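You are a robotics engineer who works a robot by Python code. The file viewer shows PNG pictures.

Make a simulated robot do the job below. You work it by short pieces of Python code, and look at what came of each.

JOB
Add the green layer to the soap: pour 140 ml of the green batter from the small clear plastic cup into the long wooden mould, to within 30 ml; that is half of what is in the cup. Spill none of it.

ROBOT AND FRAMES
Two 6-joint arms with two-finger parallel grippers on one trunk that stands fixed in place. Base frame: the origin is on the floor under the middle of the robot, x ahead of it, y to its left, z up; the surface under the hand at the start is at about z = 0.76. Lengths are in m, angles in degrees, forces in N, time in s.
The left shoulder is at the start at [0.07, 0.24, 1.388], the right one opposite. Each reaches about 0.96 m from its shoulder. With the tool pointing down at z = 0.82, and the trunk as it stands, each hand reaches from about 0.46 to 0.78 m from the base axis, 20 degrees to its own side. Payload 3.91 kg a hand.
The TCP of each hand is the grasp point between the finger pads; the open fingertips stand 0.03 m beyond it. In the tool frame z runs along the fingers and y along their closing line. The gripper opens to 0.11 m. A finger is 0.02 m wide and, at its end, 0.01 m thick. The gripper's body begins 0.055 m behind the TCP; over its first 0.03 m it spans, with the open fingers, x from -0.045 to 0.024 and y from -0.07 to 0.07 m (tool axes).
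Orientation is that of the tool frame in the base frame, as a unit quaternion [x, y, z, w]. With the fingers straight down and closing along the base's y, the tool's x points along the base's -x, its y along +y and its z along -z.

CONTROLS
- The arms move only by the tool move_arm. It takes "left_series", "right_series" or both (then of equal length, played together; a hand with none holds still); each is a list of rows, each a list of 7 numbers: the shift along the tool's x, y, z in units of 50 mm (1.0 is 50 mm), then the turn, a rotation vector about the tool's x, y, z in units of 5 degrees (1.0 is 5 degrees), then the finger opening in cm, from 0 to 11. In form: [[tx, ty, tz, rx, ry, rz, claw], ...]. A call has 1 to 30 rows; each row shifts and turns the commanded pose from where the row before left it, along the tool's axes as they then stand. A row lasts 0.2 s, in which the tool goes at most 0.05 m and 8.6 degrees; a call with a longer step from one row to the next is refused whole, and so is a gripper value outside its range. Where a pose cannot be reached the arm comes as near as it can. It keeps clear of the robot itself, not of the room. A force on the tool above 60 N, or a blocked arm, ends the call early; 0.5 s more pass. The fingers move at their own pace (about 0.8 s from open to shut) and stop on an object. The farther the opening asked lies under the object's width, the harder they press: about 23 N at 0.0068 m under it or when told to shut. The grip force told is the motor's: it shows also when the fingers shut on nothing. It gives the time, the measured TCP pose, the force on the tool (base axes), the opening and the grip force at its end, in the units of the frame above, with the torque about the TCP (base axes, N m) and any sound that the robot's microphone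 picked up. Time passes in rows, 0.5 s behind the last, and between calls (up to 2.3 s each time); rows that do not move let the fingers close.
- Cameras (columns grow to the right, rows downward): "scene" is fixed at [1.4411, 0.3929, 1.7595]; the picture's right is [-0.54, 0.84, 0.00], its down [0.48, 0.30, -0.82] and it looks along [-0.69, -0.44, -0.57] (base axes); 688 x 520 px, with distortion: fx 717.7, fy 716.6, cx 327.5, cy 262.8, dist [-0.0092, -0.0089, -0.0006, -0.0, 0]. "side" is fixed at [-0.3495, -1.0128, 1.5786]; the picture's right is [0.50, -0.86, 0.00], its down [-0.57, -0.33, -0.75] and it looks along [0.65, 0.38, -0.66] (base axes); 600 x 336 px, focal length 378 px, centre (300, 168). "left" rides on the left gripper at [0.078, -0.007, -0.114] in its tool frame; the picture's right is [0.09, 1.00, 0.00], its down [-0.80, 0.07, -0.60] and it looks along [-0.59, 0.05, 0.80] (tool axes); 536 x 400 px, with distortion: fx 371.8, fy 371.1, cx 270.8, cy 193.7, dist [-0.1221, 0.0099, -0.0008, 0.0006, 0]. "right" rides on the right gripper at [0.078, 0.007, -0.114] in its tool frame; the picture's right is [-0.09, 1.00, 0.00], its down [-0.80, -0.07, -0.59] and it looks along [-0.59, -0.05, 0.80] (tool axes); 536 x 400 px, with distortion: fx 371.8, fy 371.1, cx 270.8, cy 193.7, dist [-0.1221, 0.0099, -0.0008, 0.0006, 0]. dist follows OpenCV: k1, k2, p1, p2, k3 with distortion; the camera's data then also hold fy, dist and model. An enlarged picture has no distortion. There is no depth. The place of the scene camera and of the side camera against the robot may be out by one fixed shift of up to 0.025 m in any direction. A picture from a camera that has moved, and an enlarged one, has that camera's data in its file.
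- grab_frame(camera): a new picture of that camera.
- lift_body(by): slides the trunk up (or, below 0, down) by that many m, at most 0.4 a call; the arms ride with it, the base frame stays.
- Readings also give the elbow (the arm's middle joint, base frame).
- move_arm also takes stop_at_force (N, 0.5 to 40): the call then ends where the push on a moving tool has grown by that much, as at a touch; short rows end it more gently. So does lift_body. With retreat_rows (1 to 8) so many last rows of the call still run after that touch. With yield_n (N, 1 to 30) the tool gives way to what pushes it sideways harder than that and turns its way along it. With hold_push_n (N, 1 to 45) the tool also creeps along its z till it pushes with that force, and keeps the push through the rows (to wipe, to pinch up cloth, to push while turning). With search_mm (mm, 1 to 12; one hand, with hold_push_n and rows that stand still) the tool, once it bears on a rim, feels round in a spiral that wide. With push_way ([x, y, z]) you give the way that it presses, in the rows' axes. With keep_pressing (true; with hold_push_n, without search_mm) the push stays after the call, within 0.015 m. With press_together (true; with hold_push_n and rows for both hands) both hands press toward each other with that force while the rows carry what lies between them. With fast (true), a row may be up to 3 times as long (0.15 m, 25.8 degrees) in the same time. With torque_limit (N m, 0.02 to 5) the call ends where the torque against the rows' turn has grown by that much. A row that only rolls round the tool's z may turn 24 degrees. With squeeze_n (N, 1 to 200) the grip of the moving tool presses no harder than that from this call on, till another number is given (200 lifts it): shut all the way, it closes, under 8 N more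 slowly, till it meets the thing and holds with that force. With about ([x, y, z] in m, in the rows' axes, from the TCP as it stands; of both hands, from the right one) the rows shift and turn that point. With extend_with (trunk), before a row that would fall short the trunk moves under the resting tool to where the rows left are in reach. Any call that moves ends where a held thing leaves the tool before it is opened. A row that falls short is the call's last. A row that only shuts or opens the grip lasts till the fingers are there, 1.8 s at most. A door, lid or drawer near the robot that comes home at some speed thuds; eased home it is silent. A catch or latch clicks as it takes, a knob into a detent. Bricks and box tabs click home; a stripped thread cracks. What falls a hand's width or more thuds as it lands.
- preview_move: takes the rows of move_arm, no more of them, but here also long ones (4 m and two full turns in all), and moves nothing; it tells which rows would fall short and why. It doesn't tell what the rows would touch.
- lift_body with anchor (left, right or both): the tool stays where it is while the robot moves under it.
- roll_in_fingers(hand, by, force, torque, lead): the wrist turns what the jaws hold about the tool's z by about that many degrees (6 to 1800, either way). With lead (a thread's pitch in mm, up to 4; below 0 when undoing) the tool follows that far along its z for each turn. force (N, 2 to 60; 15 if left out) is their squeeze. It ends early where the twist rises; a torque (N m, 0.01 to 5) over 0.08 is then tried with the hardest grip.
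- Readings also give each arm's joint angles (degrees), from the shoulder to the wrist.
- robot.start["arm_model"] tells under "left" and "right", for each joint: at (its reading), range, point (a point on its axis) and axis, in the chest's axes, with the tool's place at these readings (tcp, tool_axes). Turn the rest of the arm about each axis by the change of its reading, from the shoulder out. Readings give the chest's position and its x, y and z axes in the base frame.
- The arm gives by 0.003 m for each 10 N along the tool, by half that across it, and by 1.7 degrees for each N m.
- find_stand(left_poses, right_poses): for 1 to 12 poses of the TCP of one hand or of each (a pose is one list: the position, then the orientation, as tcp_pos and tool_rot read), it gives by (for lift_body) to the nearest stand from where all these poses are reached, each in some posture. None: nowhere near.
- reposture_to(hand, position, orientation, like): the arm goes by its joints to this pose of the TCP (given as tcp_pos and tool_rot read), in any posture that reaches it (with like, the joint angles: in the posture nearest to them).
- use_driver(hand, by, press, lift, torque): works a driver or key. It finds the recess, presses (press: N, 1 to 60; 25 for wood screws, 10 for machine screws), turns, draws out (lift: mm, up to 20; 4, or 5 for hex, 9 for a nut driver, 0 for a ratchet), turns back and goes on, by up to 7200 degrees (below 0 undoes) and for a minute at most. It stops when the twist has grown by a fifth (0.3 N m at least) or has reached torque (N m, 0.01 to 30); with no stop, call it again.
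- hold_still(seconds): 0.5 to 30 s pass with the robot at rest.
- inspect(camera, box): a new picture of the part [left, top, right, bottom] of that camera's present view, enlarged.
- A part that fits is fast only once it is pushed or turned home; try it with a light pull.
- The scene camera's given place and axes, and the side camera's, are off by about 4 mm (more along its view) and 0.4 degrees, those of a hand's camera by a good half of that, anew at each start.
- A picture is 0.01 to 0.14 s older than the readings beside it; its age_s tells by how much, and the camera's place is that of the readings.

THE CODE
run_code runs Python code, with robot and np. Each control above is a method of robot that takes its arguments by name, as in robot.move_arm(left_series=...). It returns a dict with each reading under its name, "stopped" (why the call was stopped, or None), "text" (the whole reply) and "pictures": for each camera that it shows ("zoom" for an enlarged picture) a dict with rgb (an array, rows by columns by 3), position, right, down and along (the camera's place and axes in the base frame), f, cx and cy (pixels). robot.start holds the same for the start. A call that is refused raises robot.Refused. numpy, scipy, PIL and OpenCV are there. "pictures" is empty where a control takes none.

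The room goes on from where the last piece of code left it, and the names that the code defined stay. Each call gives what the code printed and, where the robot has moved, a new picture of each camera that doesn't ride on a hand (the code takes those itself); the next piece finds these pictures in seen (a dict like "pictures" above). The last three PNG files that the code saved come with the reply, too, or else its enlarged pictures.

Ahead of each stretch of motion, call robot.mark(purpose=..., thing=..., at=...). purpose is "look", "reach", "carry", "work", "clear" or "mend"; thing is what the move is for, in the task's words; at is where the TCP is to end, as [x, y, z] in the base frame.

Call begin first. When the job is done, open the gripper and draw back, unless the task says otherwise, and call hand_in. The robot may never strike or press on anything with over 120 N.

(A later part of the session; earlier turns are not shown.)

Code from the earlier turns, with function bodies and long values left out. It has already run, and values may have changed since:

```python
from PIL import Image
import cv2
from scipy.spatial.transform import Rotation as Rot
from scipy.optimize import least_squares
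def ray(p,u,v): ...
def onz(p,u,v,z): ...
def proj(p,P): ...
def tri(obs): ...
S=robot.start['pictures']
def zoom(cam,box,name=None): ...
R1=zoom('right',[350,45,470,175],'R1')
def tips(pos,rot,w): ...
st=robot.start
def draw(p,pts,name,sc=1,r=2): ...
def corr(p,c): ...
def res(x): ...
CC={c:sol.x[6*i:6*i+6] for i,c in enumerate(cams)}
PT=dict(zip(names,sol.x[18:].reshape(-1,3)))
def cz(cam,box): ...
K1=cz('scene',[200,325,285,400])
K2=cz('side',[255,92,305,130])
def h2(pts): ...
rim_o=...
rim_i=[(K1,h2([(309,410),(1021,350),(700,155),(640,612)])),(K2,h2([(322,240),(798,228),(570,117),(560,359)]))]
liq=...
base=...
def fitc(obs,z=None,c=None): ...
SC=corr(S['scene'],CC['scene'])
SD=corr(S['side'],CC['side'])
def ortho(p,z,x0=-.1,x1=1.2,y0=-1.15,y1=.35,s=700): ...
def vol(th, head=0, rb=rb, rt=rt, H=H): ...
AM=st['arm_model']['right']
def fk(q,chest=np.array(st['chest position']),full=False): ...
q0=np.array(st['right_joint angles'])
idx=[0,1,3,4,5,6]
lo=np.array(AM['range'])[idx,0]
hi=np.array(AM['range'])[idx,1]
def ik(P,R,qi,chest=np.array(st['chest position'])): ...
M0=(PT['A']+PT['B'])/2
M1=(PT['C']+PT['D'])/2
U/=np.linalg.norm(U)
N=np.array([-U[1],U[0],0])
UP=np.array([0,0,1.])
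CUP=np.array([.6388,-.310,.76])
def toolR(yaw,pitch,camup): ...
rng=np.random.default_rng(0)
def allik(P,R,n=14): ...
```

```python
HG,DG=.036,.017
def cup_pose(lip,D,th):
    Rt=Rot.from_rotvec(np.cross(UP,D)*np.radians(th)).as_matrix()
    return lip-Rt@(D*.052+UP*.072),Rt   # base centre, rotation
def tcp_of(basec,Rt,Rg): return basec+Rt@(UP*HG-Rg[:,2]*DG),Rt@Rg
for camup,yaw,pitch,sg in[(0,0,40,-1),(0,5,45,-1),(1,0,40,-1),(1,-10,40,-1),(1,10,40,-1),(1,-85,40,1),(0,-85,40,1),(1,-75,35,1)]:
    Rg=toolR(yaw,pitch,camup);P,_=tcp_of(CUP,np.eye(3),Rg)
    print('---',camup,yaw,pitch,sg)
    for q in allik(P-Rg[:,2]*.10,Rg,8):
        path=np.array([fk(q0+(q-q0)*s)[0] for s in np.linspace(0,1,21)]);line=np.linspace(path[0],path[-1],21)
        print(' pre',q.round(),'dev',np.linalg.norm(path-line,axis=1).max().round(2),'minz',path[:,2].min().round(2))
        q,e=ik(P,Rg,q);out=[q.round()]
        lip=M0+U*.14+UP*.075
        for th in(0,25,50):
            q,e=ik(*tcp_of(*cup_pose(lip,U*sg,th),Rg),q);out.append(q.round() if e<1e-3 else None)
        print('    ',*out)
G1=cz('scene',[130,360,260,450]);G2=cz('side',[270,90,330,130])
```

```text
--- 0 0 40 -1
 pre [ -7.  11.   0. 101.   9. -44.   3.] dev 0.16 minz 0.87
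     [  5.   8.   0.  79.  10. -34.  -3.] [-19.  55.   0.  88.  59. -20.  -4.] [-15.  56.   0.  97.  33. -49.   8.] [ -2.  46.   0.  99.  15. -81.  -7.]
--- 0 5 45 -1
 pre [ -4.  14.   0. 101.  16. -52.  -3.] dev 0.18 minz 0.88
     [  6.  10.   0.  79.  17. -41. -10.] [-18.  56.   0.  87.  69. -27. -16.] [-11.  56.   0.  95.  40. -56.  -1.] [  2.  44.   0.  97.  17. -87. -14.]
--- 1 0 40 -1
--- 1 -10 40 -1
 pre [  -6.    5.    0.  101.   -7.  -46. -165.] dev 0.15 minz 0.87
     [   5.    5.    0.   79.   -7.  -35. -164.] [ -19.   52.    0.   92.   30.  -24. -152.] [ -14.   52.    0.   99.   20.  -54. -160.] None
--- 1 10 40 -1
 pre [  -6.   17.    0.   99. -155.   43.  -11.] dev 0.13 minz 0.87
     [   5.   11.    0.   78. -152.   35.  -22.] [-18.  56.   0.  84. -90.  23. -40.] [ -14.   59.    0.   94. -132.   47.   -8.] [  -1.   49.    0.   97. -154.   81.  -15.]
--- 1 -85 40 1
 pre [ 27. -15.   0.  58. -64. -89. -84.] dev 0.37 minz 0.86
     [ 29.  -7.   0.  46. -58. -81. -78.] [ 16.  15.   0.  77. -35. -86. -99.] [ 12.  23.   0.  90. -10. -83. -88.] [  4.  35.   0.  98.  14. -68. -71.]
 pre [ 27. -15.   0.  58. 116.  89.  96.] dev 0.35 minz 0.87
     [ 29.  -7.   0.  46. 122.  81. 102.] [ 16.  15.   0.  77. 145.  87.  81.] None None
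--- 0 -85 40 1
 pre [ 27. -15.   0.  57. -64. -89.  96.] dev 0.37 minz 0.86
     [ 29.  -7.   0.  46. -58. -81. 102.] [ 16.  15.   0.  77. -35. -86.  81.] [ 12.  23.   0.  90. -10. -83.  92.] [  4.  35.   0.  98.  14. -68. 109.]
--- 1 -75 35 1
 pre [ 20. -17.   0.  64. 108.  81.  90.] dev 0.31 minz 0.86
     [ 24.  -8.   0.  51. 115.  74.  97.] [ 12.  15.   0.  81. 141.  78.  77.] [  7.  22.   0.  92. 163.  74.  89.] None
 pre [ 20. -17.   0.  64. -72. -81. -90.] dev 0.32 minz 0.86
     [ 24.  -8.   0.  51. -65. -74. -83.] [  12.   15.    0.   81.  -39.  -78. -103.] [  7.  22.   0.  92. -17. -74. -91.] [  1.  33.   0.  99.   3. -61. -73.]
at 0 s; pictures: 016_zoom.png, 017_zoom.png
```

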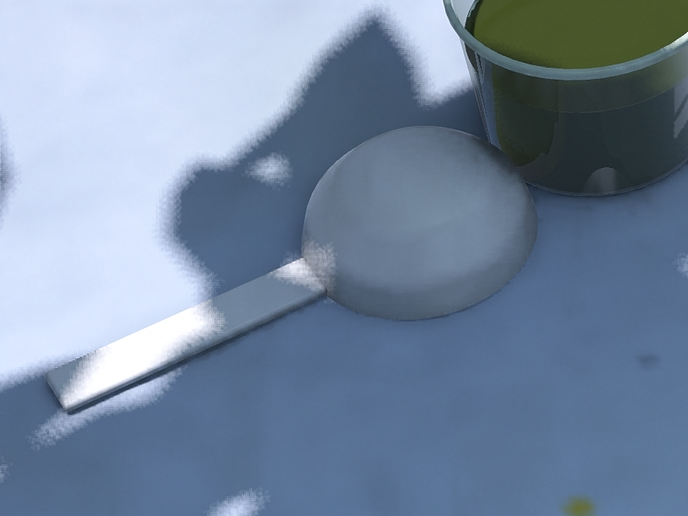

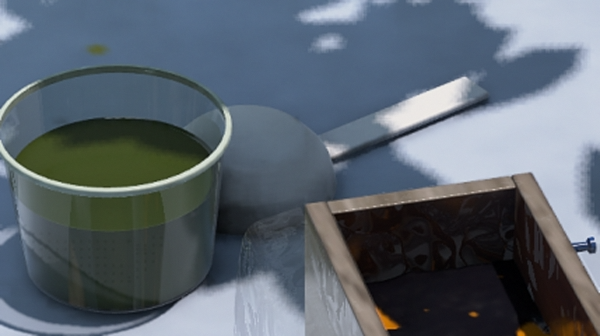

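```python
YAW,PITCH=5,43
Rg=toolR(YAW,PITCH,0);Pg,_=tcp_of(CUP,np.eye(3),Rg)
Hd=np.array([np.cos(np.radians(YAW)),np.sin(np.radians(YAW)),0])
Ppre=Pg-Hd*.07+UP*.13
def rows(P0,R0,poses,claw):
    out=[]
    for i,(P,R) in enumerate(poses):
        c=claw[i] if hasattr(claw,'__len__') else claw
        out.append([*(R0.T@(P-P0)/.05),*(np.degrees(Rot.from_matrix(R0.T@R).as_rotvec())/5),c]);P0,R0=P,R
    return [[float(x) for x in r] for r in out]
def pose(r): return np.array(r['right_tcp_pos']),Rot.from_quat(r['right_tool_rot']).as_matrix()
print(Pg,Ppre)
print(robot.preview_move(right_series=rows(*pose(st),[(Ppre,Rg),(Pg,Rg)],11))['text'])
qpre,e=ik(Ppre,Rg,[-4,14,0,101,16,-52,-3]);print(qpre,e)
for s in np.linspace(0,1,11):
    P,R,pts=fk(q0+(qpre-q0)*s,full=True);print(P.round(3),R[:,2].round(2),'cam',(P+R@[.078,0,-.114]).round(3),'elbow',pts[3].round(2))
def circ(c,r,n=40,R=np.eye(3)):
    a=np.linspace(0,2*np.pi,n,endpoint=False);return c+(R@np.stack([r*np.cos(a),r*np.sin(a),0*a])).T
draw(R1,[circ(CUP+UP*.0705,.0515),circ(CUP,.0425)],'R1o',2)
print([np.linalg.norm(onz(SC,u,v,.85)[:2]-[.324,-.422]).round(3) for u,v in[(232,258),(342,250),(288,281),(288,224),(250,276),(325,274)]])
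```

```text
[ 0.6264 -0.3111  0.8076] [ 0.5567 -0.3172  0.9376]
right hand would fall short: row 1, 2 (row 1: joint 4 at its end (1 is at the shoulder); short by 0.145 m and 21.0 degrees; another posture of the arm reaches the last pose; with extend_with the robot looks for a place from which the rows are in reach)
[ -3.6393  16.7379   0.     108.9429  16.7871 -57.4956   0.6321] 3.866124426740455e-14
[ 0.474 -0.488  1.193] [ 0.  0. -1.] cam [ 0.396 -0.488  1.307] elbow [ 0.19 -0.58  1.59]
[ 0.494 -0.458  1.177] [ 0.21  0.31 -0.93] cam [ 0.4   -0.457  1.279] elbow [ 0.16 -0.61  1.53]
[ 0.519 -0.44   1.178] [ 0.44  0.51 -0.74] cam [ 0.422 -0.436  1.276] elbow [ 0.12 -0.64  1.47]
[ 0.545 -0.438  1.184] [ 0.66  0.56 -0.5 ] cam [ 0.451 -0.44   1.285] elbow [ 0.1  -0.65  1.4 ]
[ 0.566 -0.453  1.185] [ 0.84  0.47 -0.28] cam [ 0.474 -0.471  1.286] elbow [ 0.07 -0.64  1.32]
[ 0.579 -0.475  1.172] [ 0.95  0.29 -0.13] cam [ 0.484 -0.516  1.263] elbow [ 0.06 -0.63  1.25]
[ 0.583 -0.492  1.139] [ 0.99  0.07 -0.1 ] cam [ 0.48  -0.552  1.208] elbow [ 0.05 -0.59  1.18]
[ 0.581 -0.492  1.088] [ 0.98 -0.1  -0.19] cam [ 0.465 -0.556  1.13 ] elbow [ 0.04 -0.55  1.12]
[ 0.574 -0.464  1.029] [ 0.92 -0.17 -0.35] cam [ 0.448 -0.516  1.047] elbow [ 0.05 -0.49  1.07]
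[ 0.566 -0.405  0.975] [ 0.84 -0.11 -0.54] cam [ 0.432 -0.435  0.984] elbow [ 0.05 -0.43  1.02]
[ 0.557 -0.317  0.938] [ 0.73  0.06 -0.68] cam [ 0.421 -0.329  0.958] elbow [ 0.07 -0.36  1.  ]
[np.float64(0.127), np.float64(0.127), np.float64(0.115), np.float64(0.124), np.float64(0.123), np.float64(0.124)]
at 0 s; pictures: scene, side, R1o.png
```

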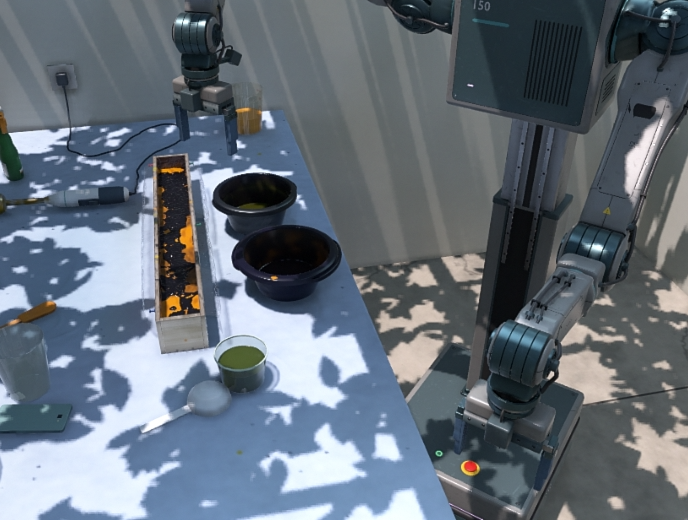

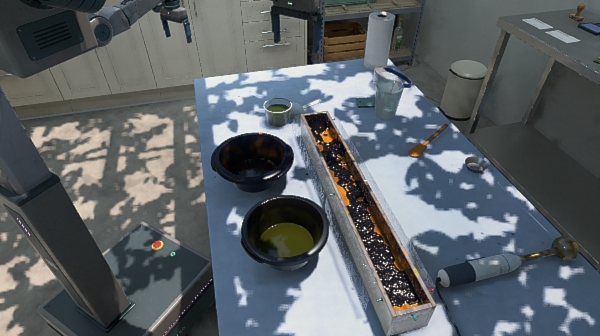

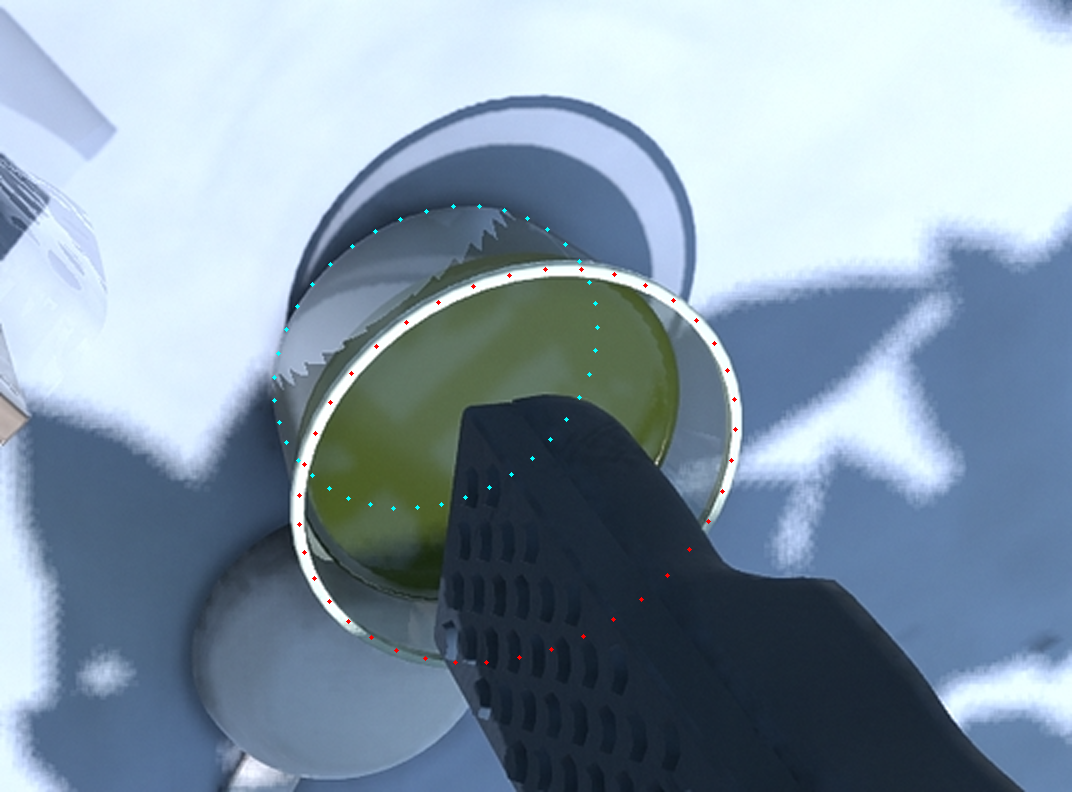

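```python
def show(r):
    print({k:v for k,v in r.items() if k.startswith('right') or k in('stopped','time','chest position') or 'sound' in k})
robot.mark(purpose='reach',thing='small clear plastic cup of green batter',at=Pg.tolist())
r=robot.reposture_to(hand='right',position=Ppre.tolist(),orientation=Rot.from_matrix(Rg).as_quat().tolist(),like=qpre.tolist())
print(r['text'])
p=robot.grab_frame(camera='right')['pictures']['right']
draw(p,[circ(CUP+UP*.0705,.0515),circ(CUP,.0425)],'h',2)
```

```text
time: 5.6
left_tcp_pos: [0.7247, 0.2398, 0.9662]
left_tool_rot: [0.001, 1.0, 0.001, 0.0]
left_wrist_force: [-0.1, 1.3, 1.3]
left_wrist_torque: [-0.02, 0.01, 0.06]
left_grip_width: 0.1099
left_grasp_force: 0.0
left_joint angles: [43.1, 0.0, 0.0, 59.0, -0.1, -102.1, 0.0]
left_elbow: [0.365, 0.2398, 1.103]
right_tcp_pos: [0.5573, -0.3166, 0.9381]
right_tool_rot: [-0.039, 0.916, 0.016, 0.4]
right_wrist_force: [0.6, -0.7, 0.3]
right_wrist_torque: [0.01, 0.02, -0.03]
right_grip_width: 0.1103
right_grasp_force: 0.1
right_joint angles: [-3.8, 16.8, 0.0, 109.5, 16.5, -57.6, 0.8]
right_elbow: [0.0655, -0.3598, 0.9941]
trunk travel left (down, up): [-0.883, 0.057]
chest position: [0.0037, -0.0009, 1.3869]
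chest axes: [[1.0, 0.0, -0.0029], [0.0, 1.0, 0.0004], [0.0029, -0.0004, 1.0]]
at 6 s; pictures: scene, side, h.png
```

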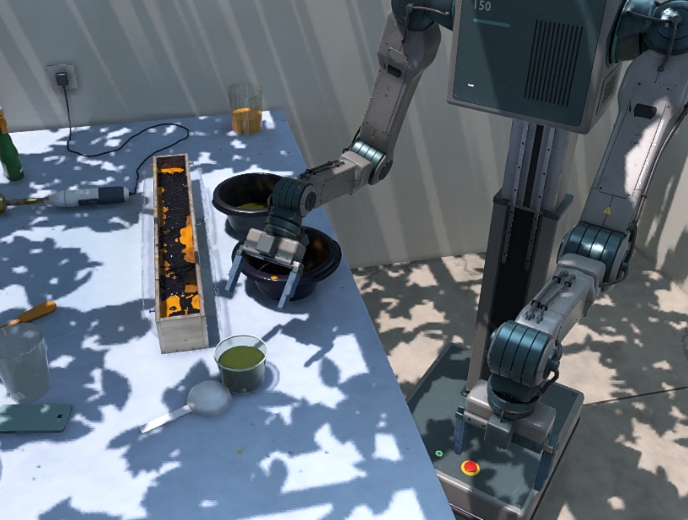

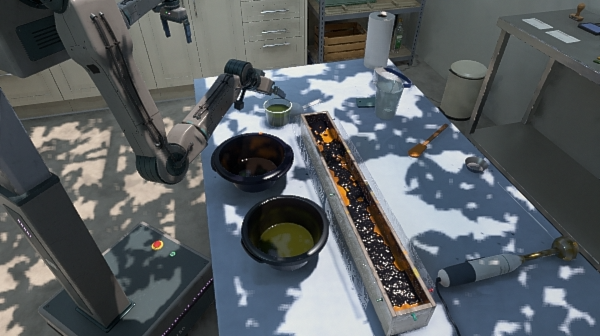

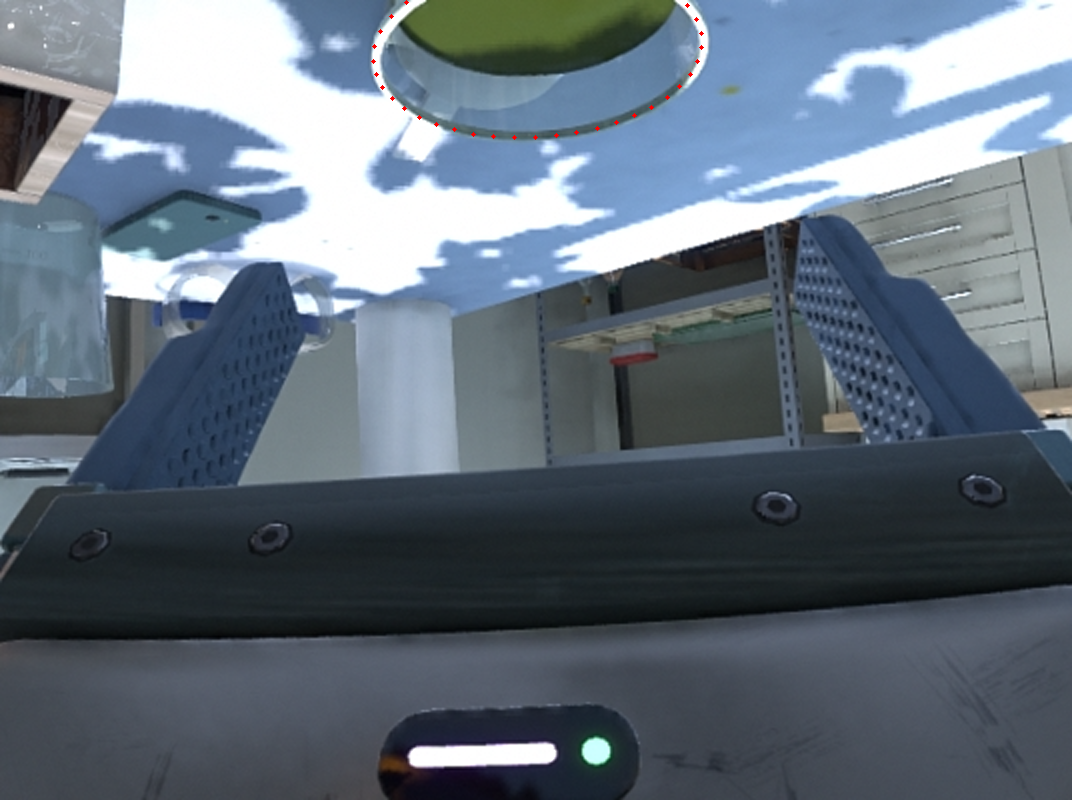

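```python
a=cz('side',[205,50,315,170]);b=cz('scene',[215,170,355,310]);c=cz('side',[135,0,215,50])
P,R=pose(r)
cam=P+R@[.078,.007,-.114]
BW=np.array([.324,-.422,.85])
draw(a,[cam[None],circ(BW,.125)],'a',2);draw(b,[cam[None],circ(BW,.125)],'b',2)
Image.fromarray(S['scene']['rgb'][0:130,150:270]).resize((840,910),Image.BICUBIC).save('c.png')
```

```text
at 6 s; pictures: a.png, b.png, c.png
```

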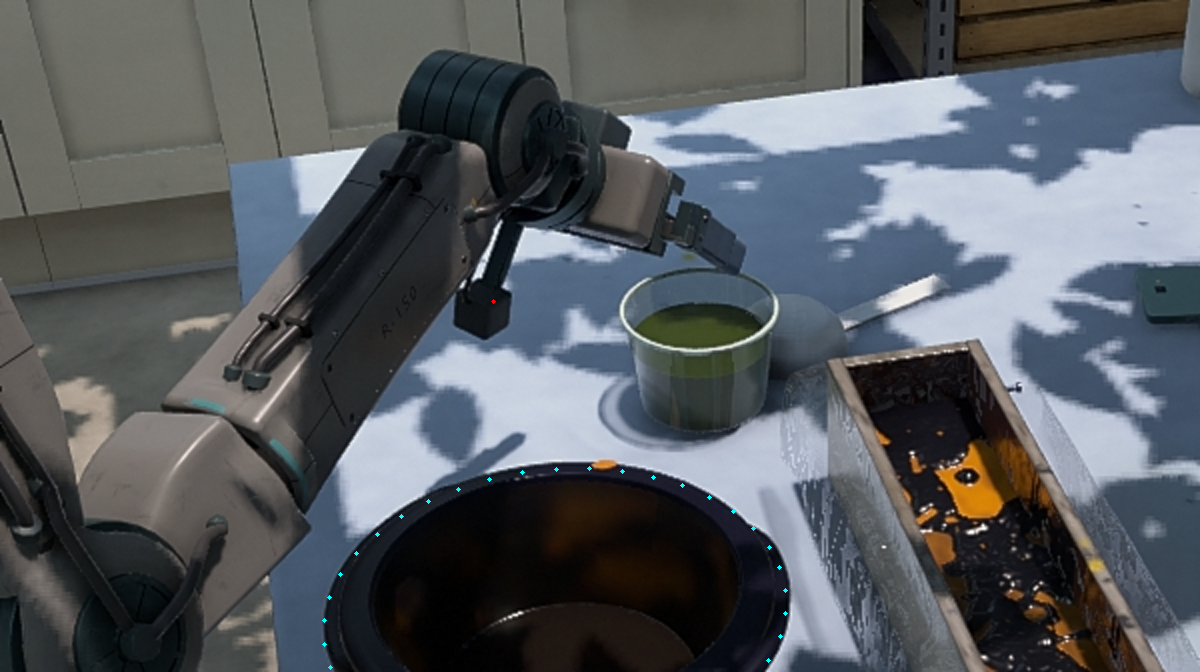

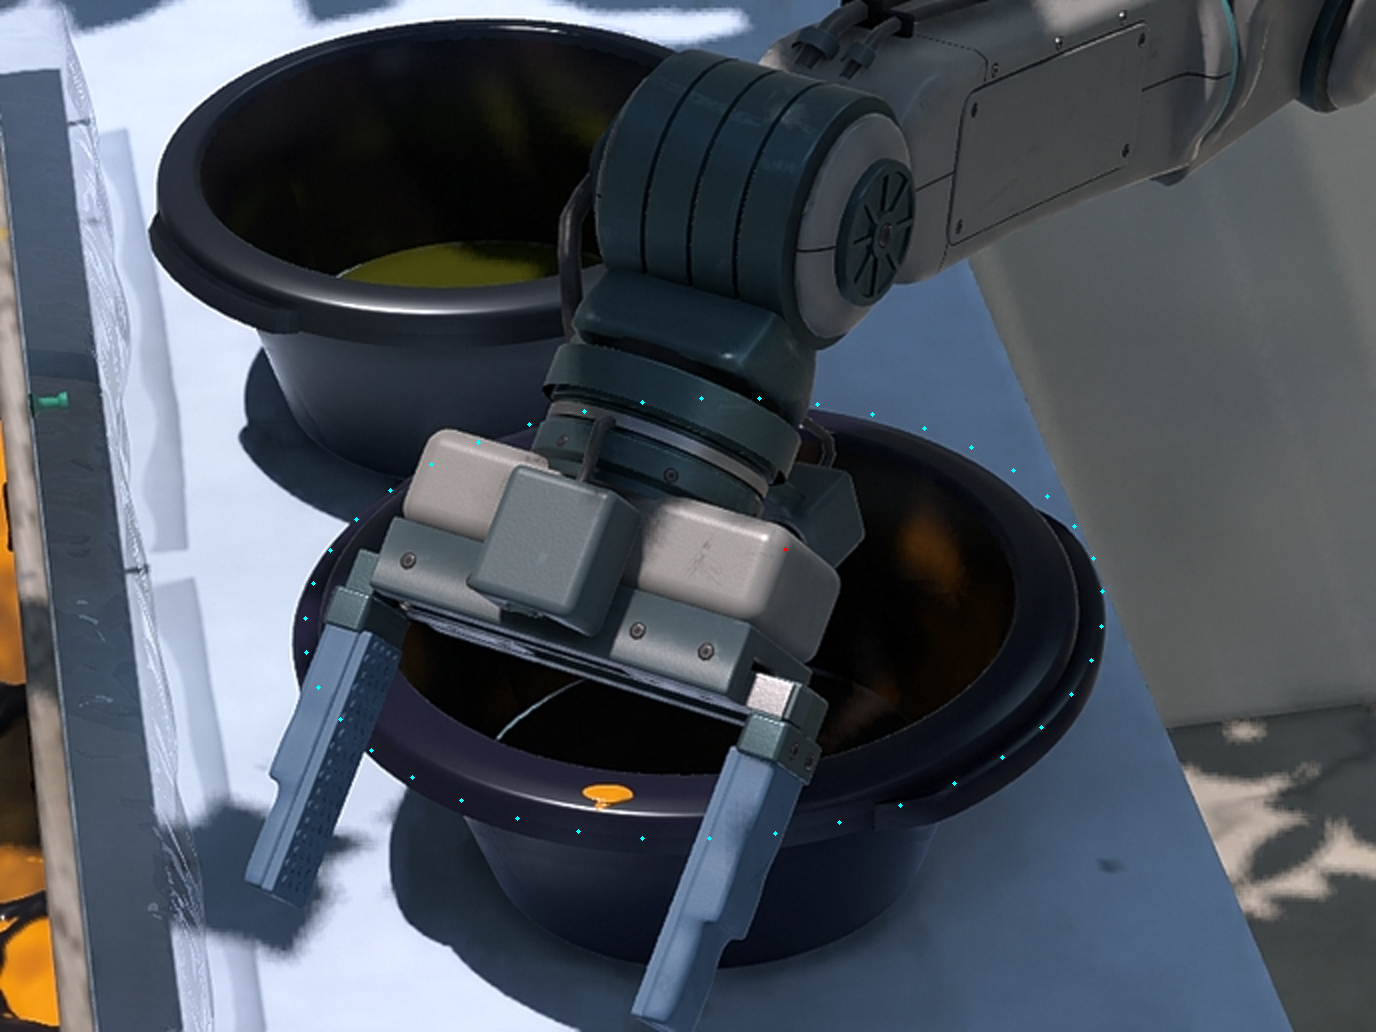

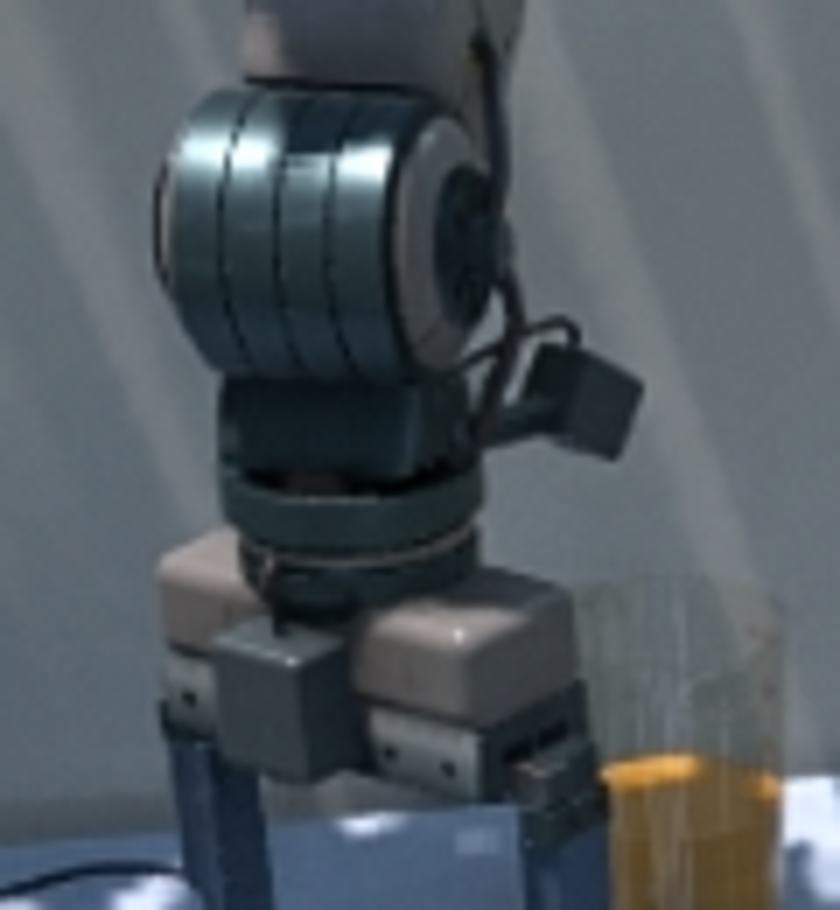

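```python
def ease(n): 
    s=np.arange(1,n+1)/n;return s*s*(3-2*s)
def slerp(Ra,Rb,s): return Ra@Rot.from_rotvec(Rot.from_matrix(Ra.T@Rb).as_rotvec()*s).as_matrix()
CMD=pose(r)
Rg=toolR(0,PITCH,0);Pg,_=tcp_of(CUP,np.eye(3),Rg);Hd=np.array([1.,0,0])
def go(poses,claw,**k):
    global CMD
    r=robot.move_arm(right_series=rows(*CMD,poses,claw),**k)
    P,R=pose(r)
    print('t',r['time'],'stopped',r['stopped'],'err mm',((P-poses[-1][0])*1000).round(1),'deg',np.degrees(Rot.from_matrix(R@poses[-1][1].T).as_rotvec()).round(2),'F',r['right_wrist_force'],'T',r['right_wrist_torque'],'w',r['right_grip_width'],r['right_grasp_force'],r['right_joint angles'])
    for l in r['text'].split('\n'):
        if 'sound' in l or 'hear' in l: print(l)
    CMD=poses[-1] if not r['stopped'] else (P,R)
    return r
Pc=Pg-Hd*.055+UP*.04
poses=[((1-s)**2*CMD[0]+2*s*(1-s)*Pc+s*s*Pg,slerp(CMD[1],Rg,min(1,s*2.5))) for s in ease(12)]
print(robot.preview_move(right_series=rows(*CMD,poses,11))['text'])
r=go(poses,11)
p=robot.grab_frame(camera='right')['pictures']['right']
draw(p,[circ(CUP+UP*.0705,.0515),circ(CUP,.0425)],'h',2)
b=cz('scene',[190,290,310,410]);draw(b,[circ(CUP+UP*.0705,.0515)],'b',2)
```

```text
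every row is in reach
t 8.3 stopped None err mm [-1.  -0.9 -1.1] deg [0.12 0.23 0.3 ] F [0.6, 0.4, 0.4] T [0.0, -0.01, 0.0] w 0.1103 0.2 [5.3, 8.3, 0.0, 80.1, 10.4, -38.6, -2.7]
at 8 s; pictures: scene, side, h.png, b.png
```

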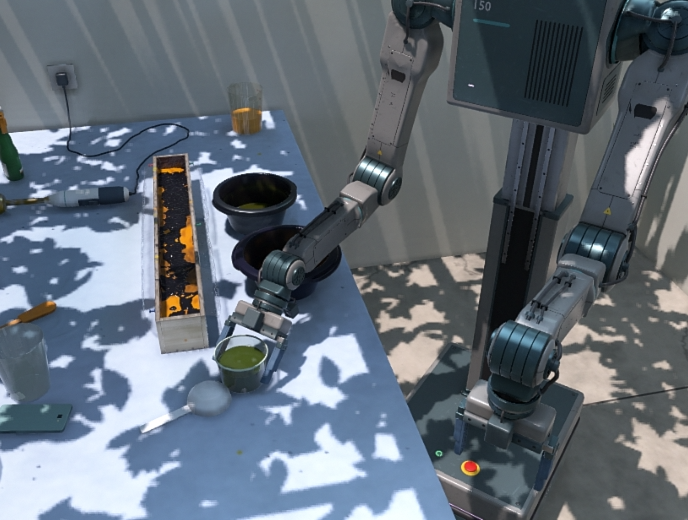

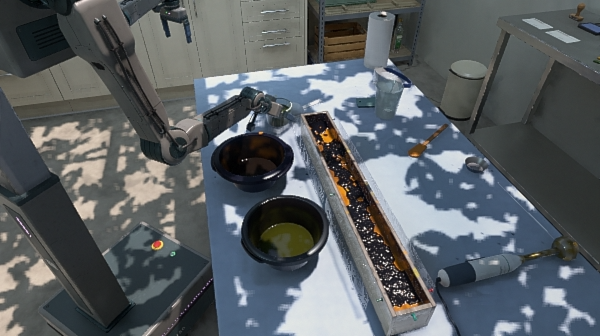

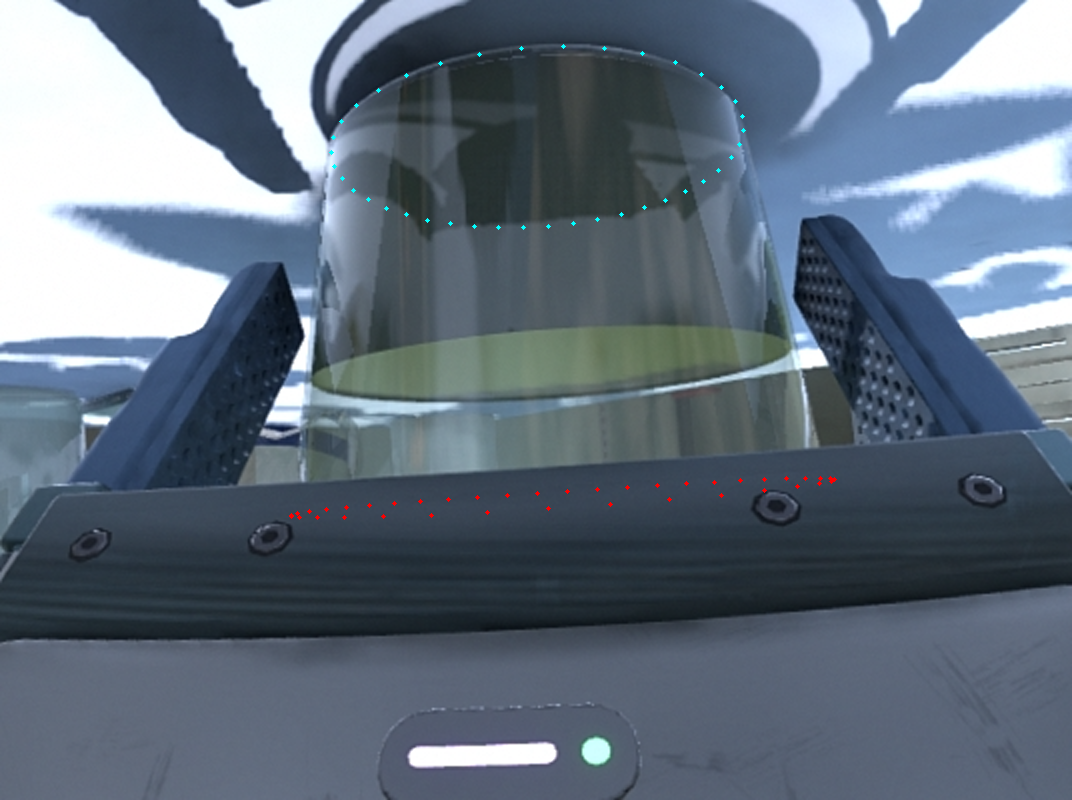

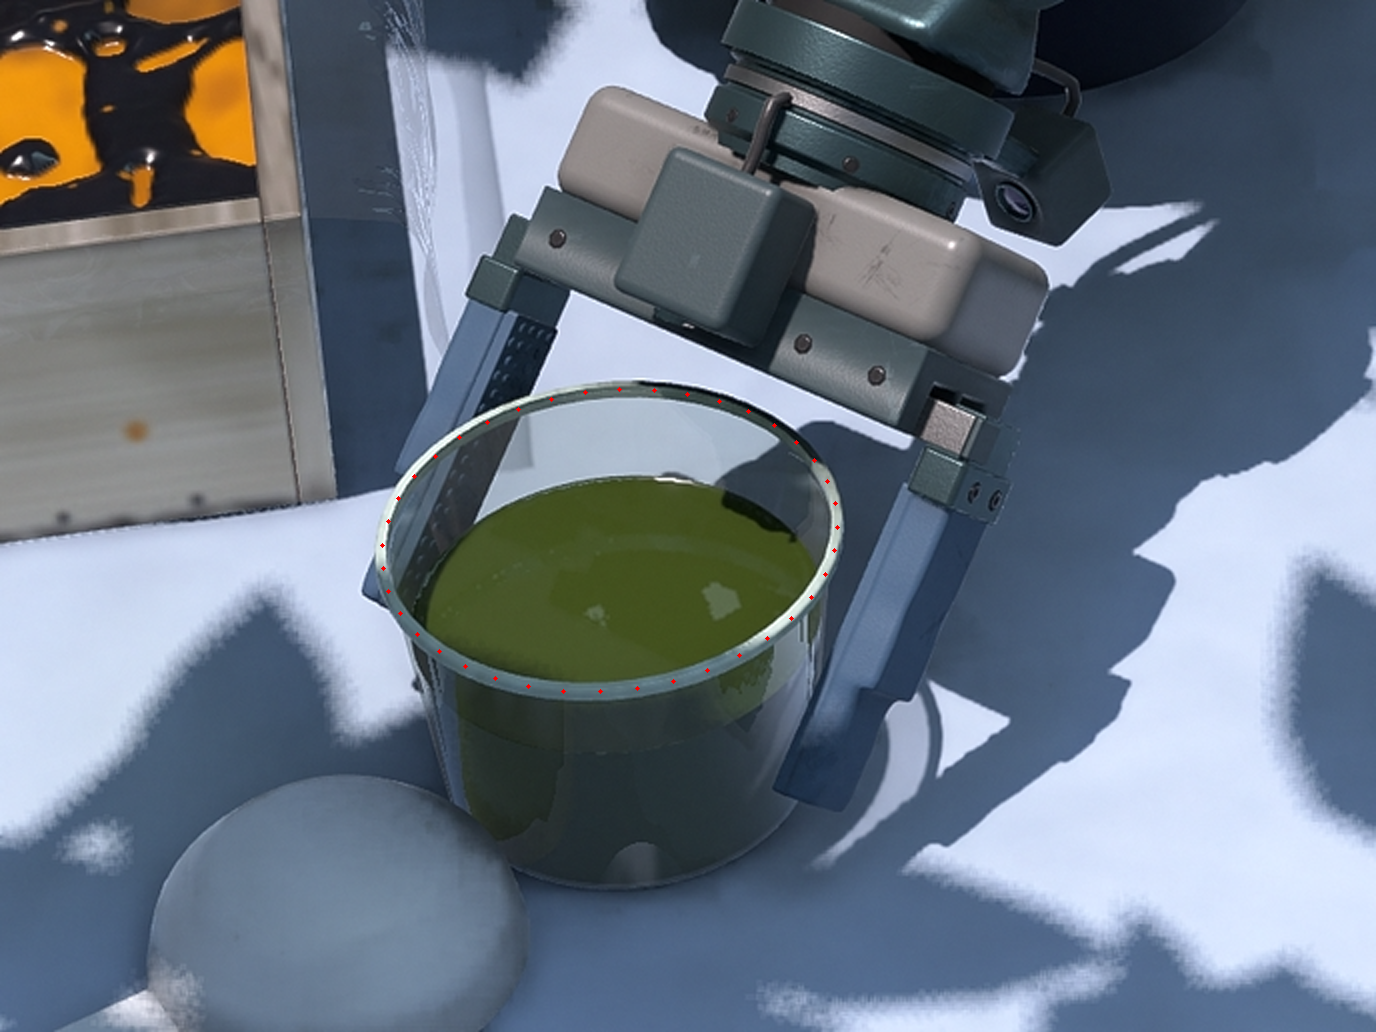

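```python
HC0=zoom('right',[130,10,430,240])
h0=robot.hold_still(seconds=2);print(h0['right_wrist_force'],h0['right_wrist_torque'])
CMD=pose(h0)
r=go([CMD]*3,0,squeeze_n=15)
p=robot.grab_frame(camera='right')['pictures']['right']
draw(p,[circ(CUP+UP*.0472,.047),circ(CUP,.0425)],'h',2)
b=cz('scene',[190,290,310,410]);draw(b,[circ(CUP+UP*.0705,.0515)],'b',2)
```

```text
[-0.5, 0.1, 0.0] [-0.04, 0.03, -0.03]
t 12.0 stopped None err mm [-0.3  0.   0.5] deg [-0.    0.11  0.  ] F [0.9, -0.6, 1.3] T [0.03, -0.01, -0.04] w 0.0932 11.7 [5.2, 8.4, 0.0, 80.2, 10.4, -38.7, -2.6]
at 12 s; pictures: scene, side, h.png, b.png
```

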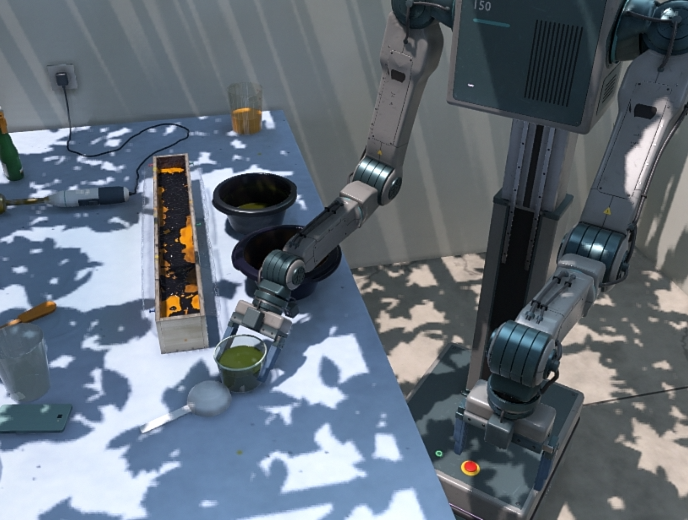

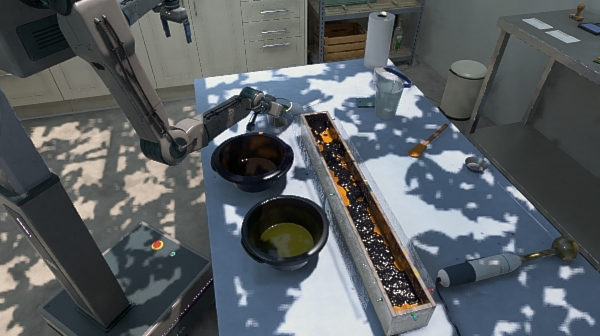

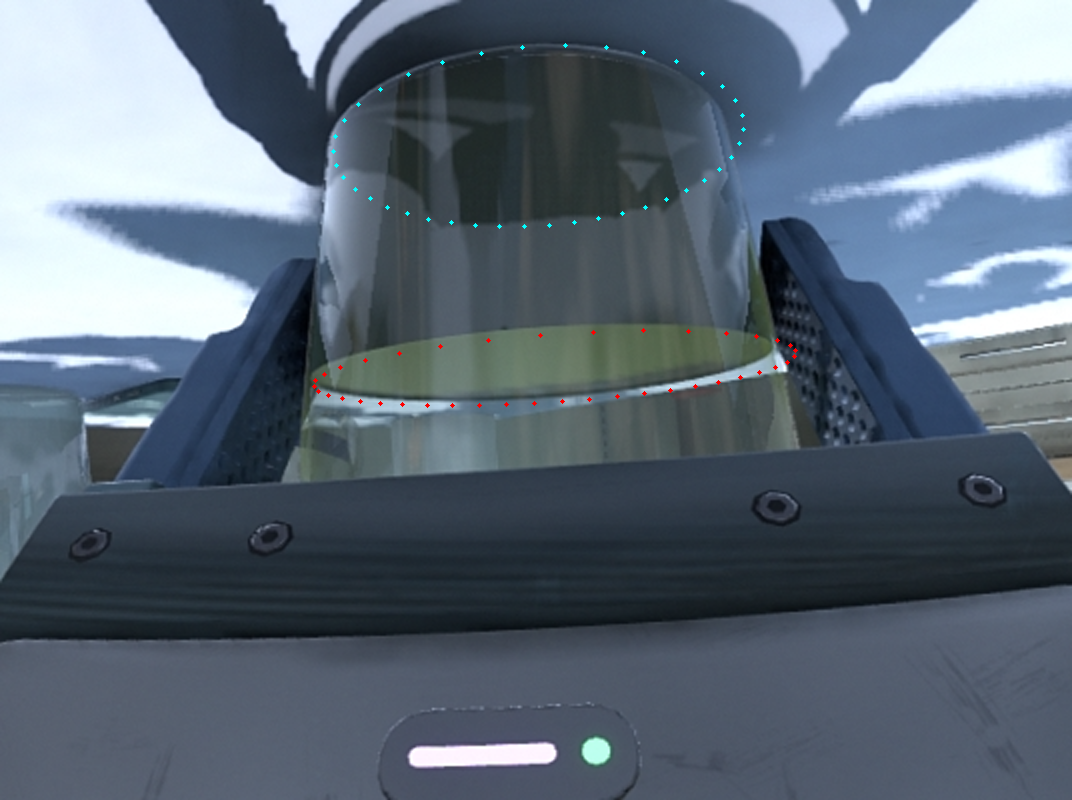

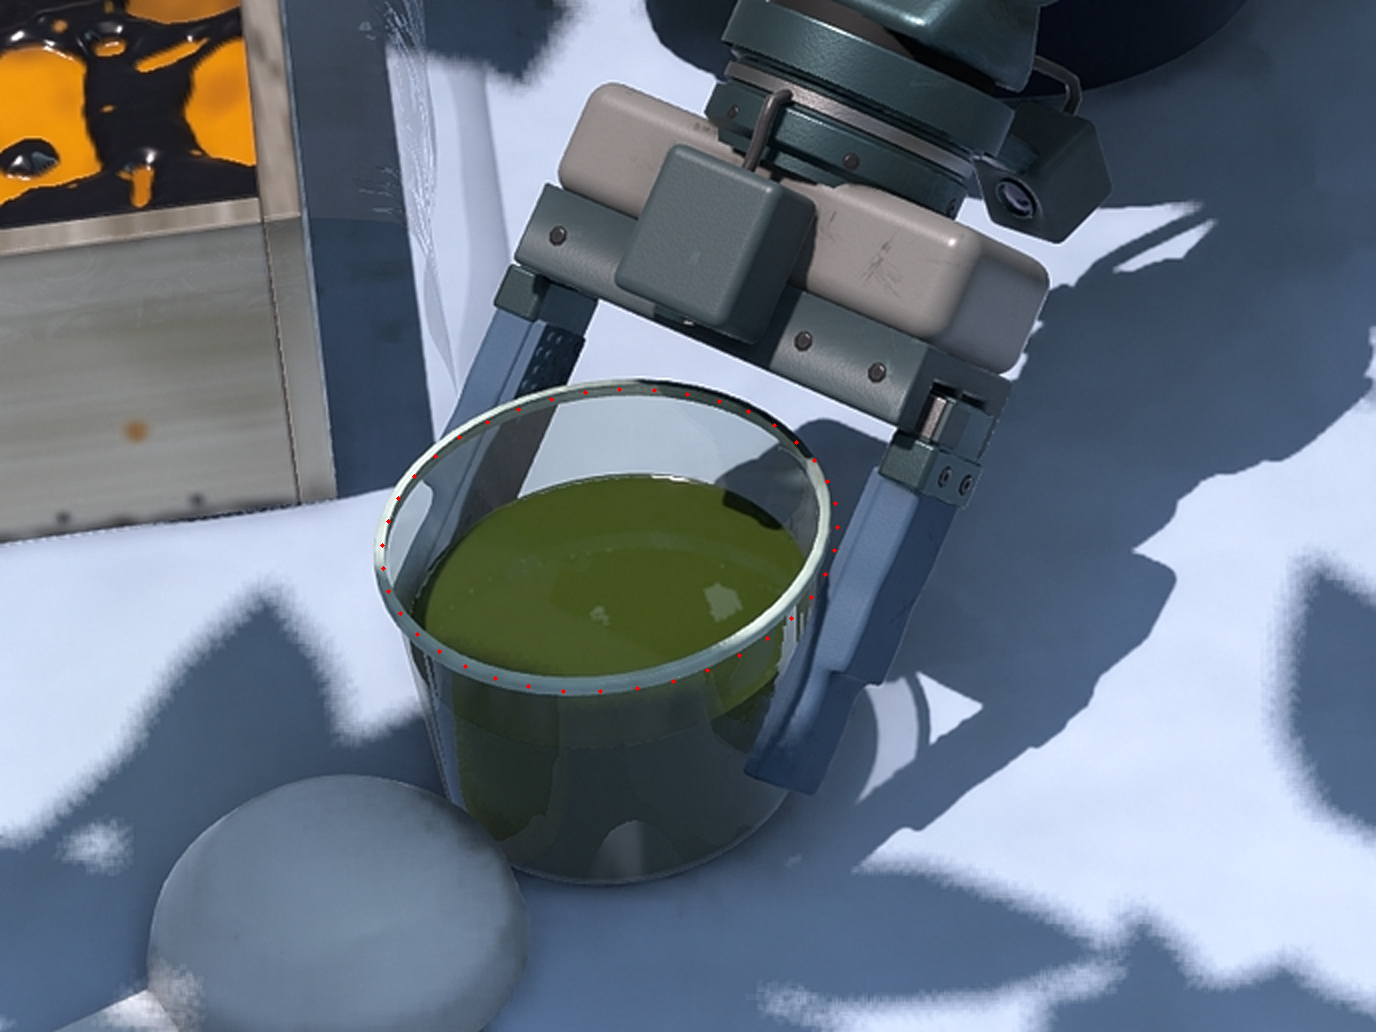

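```python
h=robot.hold_still(seconds=.5);show(h)
p=robot.grab_frame(camera='right')['pictures']['right']
draw(p,[circ(CUP+UP*.0472,.047),circ(CUP,.0425)],'h',2)
```

```text
{'stopped': None, 'time': 12.5, 'right_tcp_pos': [0.625, -0.3111, 0.8069], 'right_tool_rot': [-0.002, 0.918, 0.002, 0.396], 'right_wrist_force': [1.4, -1.1, 1.8], 'right_mean force': [1.61, -0.76, 1.44], 'right_wrist_torque': [0.04, -0.05, -0.08], 'right_grip_width': 0.0931, 'right_grasp_force': 11.8, 'right_joint angles': [5.2, 8.4, 0.0, 80.2, 10.4, -38.7, -2.6], 'right_elbow': [0.1296, -0.2996, 0.9856], 'chest position': [0.004, -0.0007, 1.3869]}
at 13 s; pictures: scene, side, h.png
```

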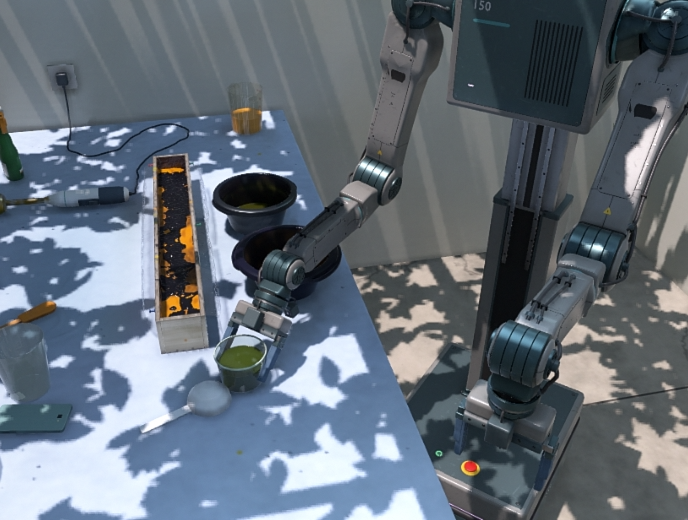

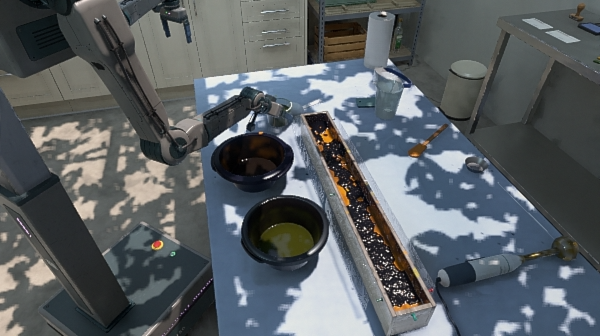

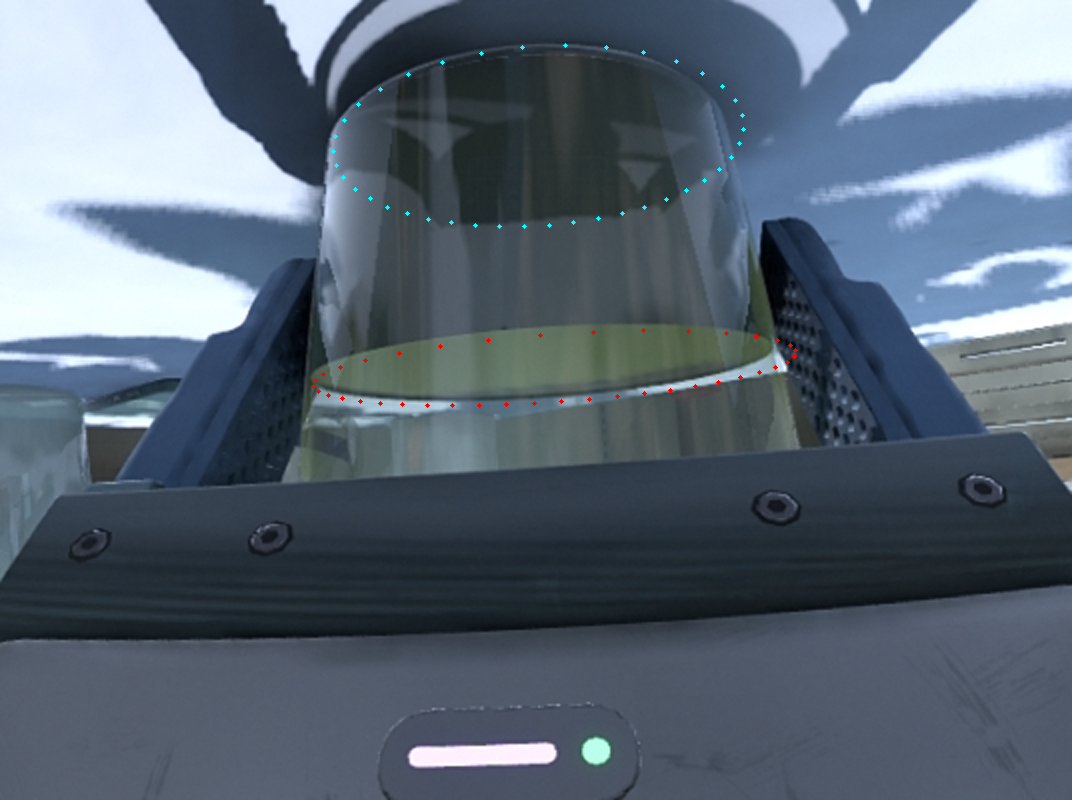

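```python
print(h0['right_mean force'])
P,R=pose(h);GRASP=CMD
CUPg=np.array([.6388,-.3113,.760])
cb_t=R.T@(CUPg-P);Rc_t=R.T.copy()   # cup base centre and axes in the tool frame
def tcp_from_cup(c,Rc): 
    R=Rc@Rc_t.T;return c-R@cb_t,R
def cup_from_tcp(P,R): return P+R@cb_t,R@Rc_t
D=-U
def pour_pose(th,u=.18):
    t=np.radians(th)
    drop=.072*np.cos(t)-(.052-.0425)*np.sin(t)      # lip above the cup's lowest point
    clear=np.interp(th,[0,25,50],[.022,.010,.008])
    lip=M0+U*u;lip[2]=.850+clear+drop
    return tcp_from_cup(*cup_pose(lip,D,th))
robot.mark(purpose='carry',thing='cup of green batter to the long wooden mould',at=pour_pose(18)[0].tolist())
P0=CMD[0];P1=P0+UP*.12+np.array([-.008,-.016,0]);Pc=P0+UP*.09
poses=[((1-s)**2*P0+2*s*(1-s)*Pc+s*s*P1,CMD[1]) for s in ease(10)]
r=go(poses,0)
h1=robot.hold_still(seconds=3);show(h1)
def look(r,extra=None):
    c,Rc=cup_from_tcp(*pose(r))
    rim=circ(c+Rc@UP*.0705,.0515,R=Rc);bs=circ(c,.0425,R=Rc)
    p=robot.grab_frame(camera='right')['pictures']['right']
    draw(p,[circ(c+Rc@UP*.0472,.047,R=Rc),bs],'h',2)
    u,v=proj(SC,c+Rc@UP*.03)[0]
    b=cz('scene',[int(u-60),int(v-45),int(u+60),int(v+55)]);draw(b,[rim],'b',2)
    return p,b
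HP1,B1=look(h1)
```

```text
[0.12, 0.03, 0.06]
t 15.2 stopped None err mm [-0.5  0.3 -0.1] deg [-0.1  -0.11 -0.05] F [-0.4, -0.2, -3.3] T [0.0, 0.03, -0.02] w 0.0928 12.9 [4.4, 13.4, 0.0, 99.6, 11.9, -56.8, 2.4]
{'stopped': None, 'time': 18.2, 'right_tcp_pos': [0.6169, -0.3269, 0.9263], 'right_tool_rot': [-0.002, 0.918, 0.001, 0.398], 'right_wrist_force': [0.1, 0.2, -2.8], 'right_mean force': [0.12, 0.14, -2.91], 'right_wrist_torque': [0.03, 0.05, -0.08], 'right_grip_width': 0.0928, 'right_grasp_force': 13.2, 'right_joint angles': [4.5, 13.4, 0.0, 99.5, 11.9, -56.8, 2.4], 'right_elbow': [0.121, -0.3383, 0.9933], 'chest position': [0.0048, -0.001, 1.3875]}
at 18 s; pictures: scene, side, h.png, b.png
```

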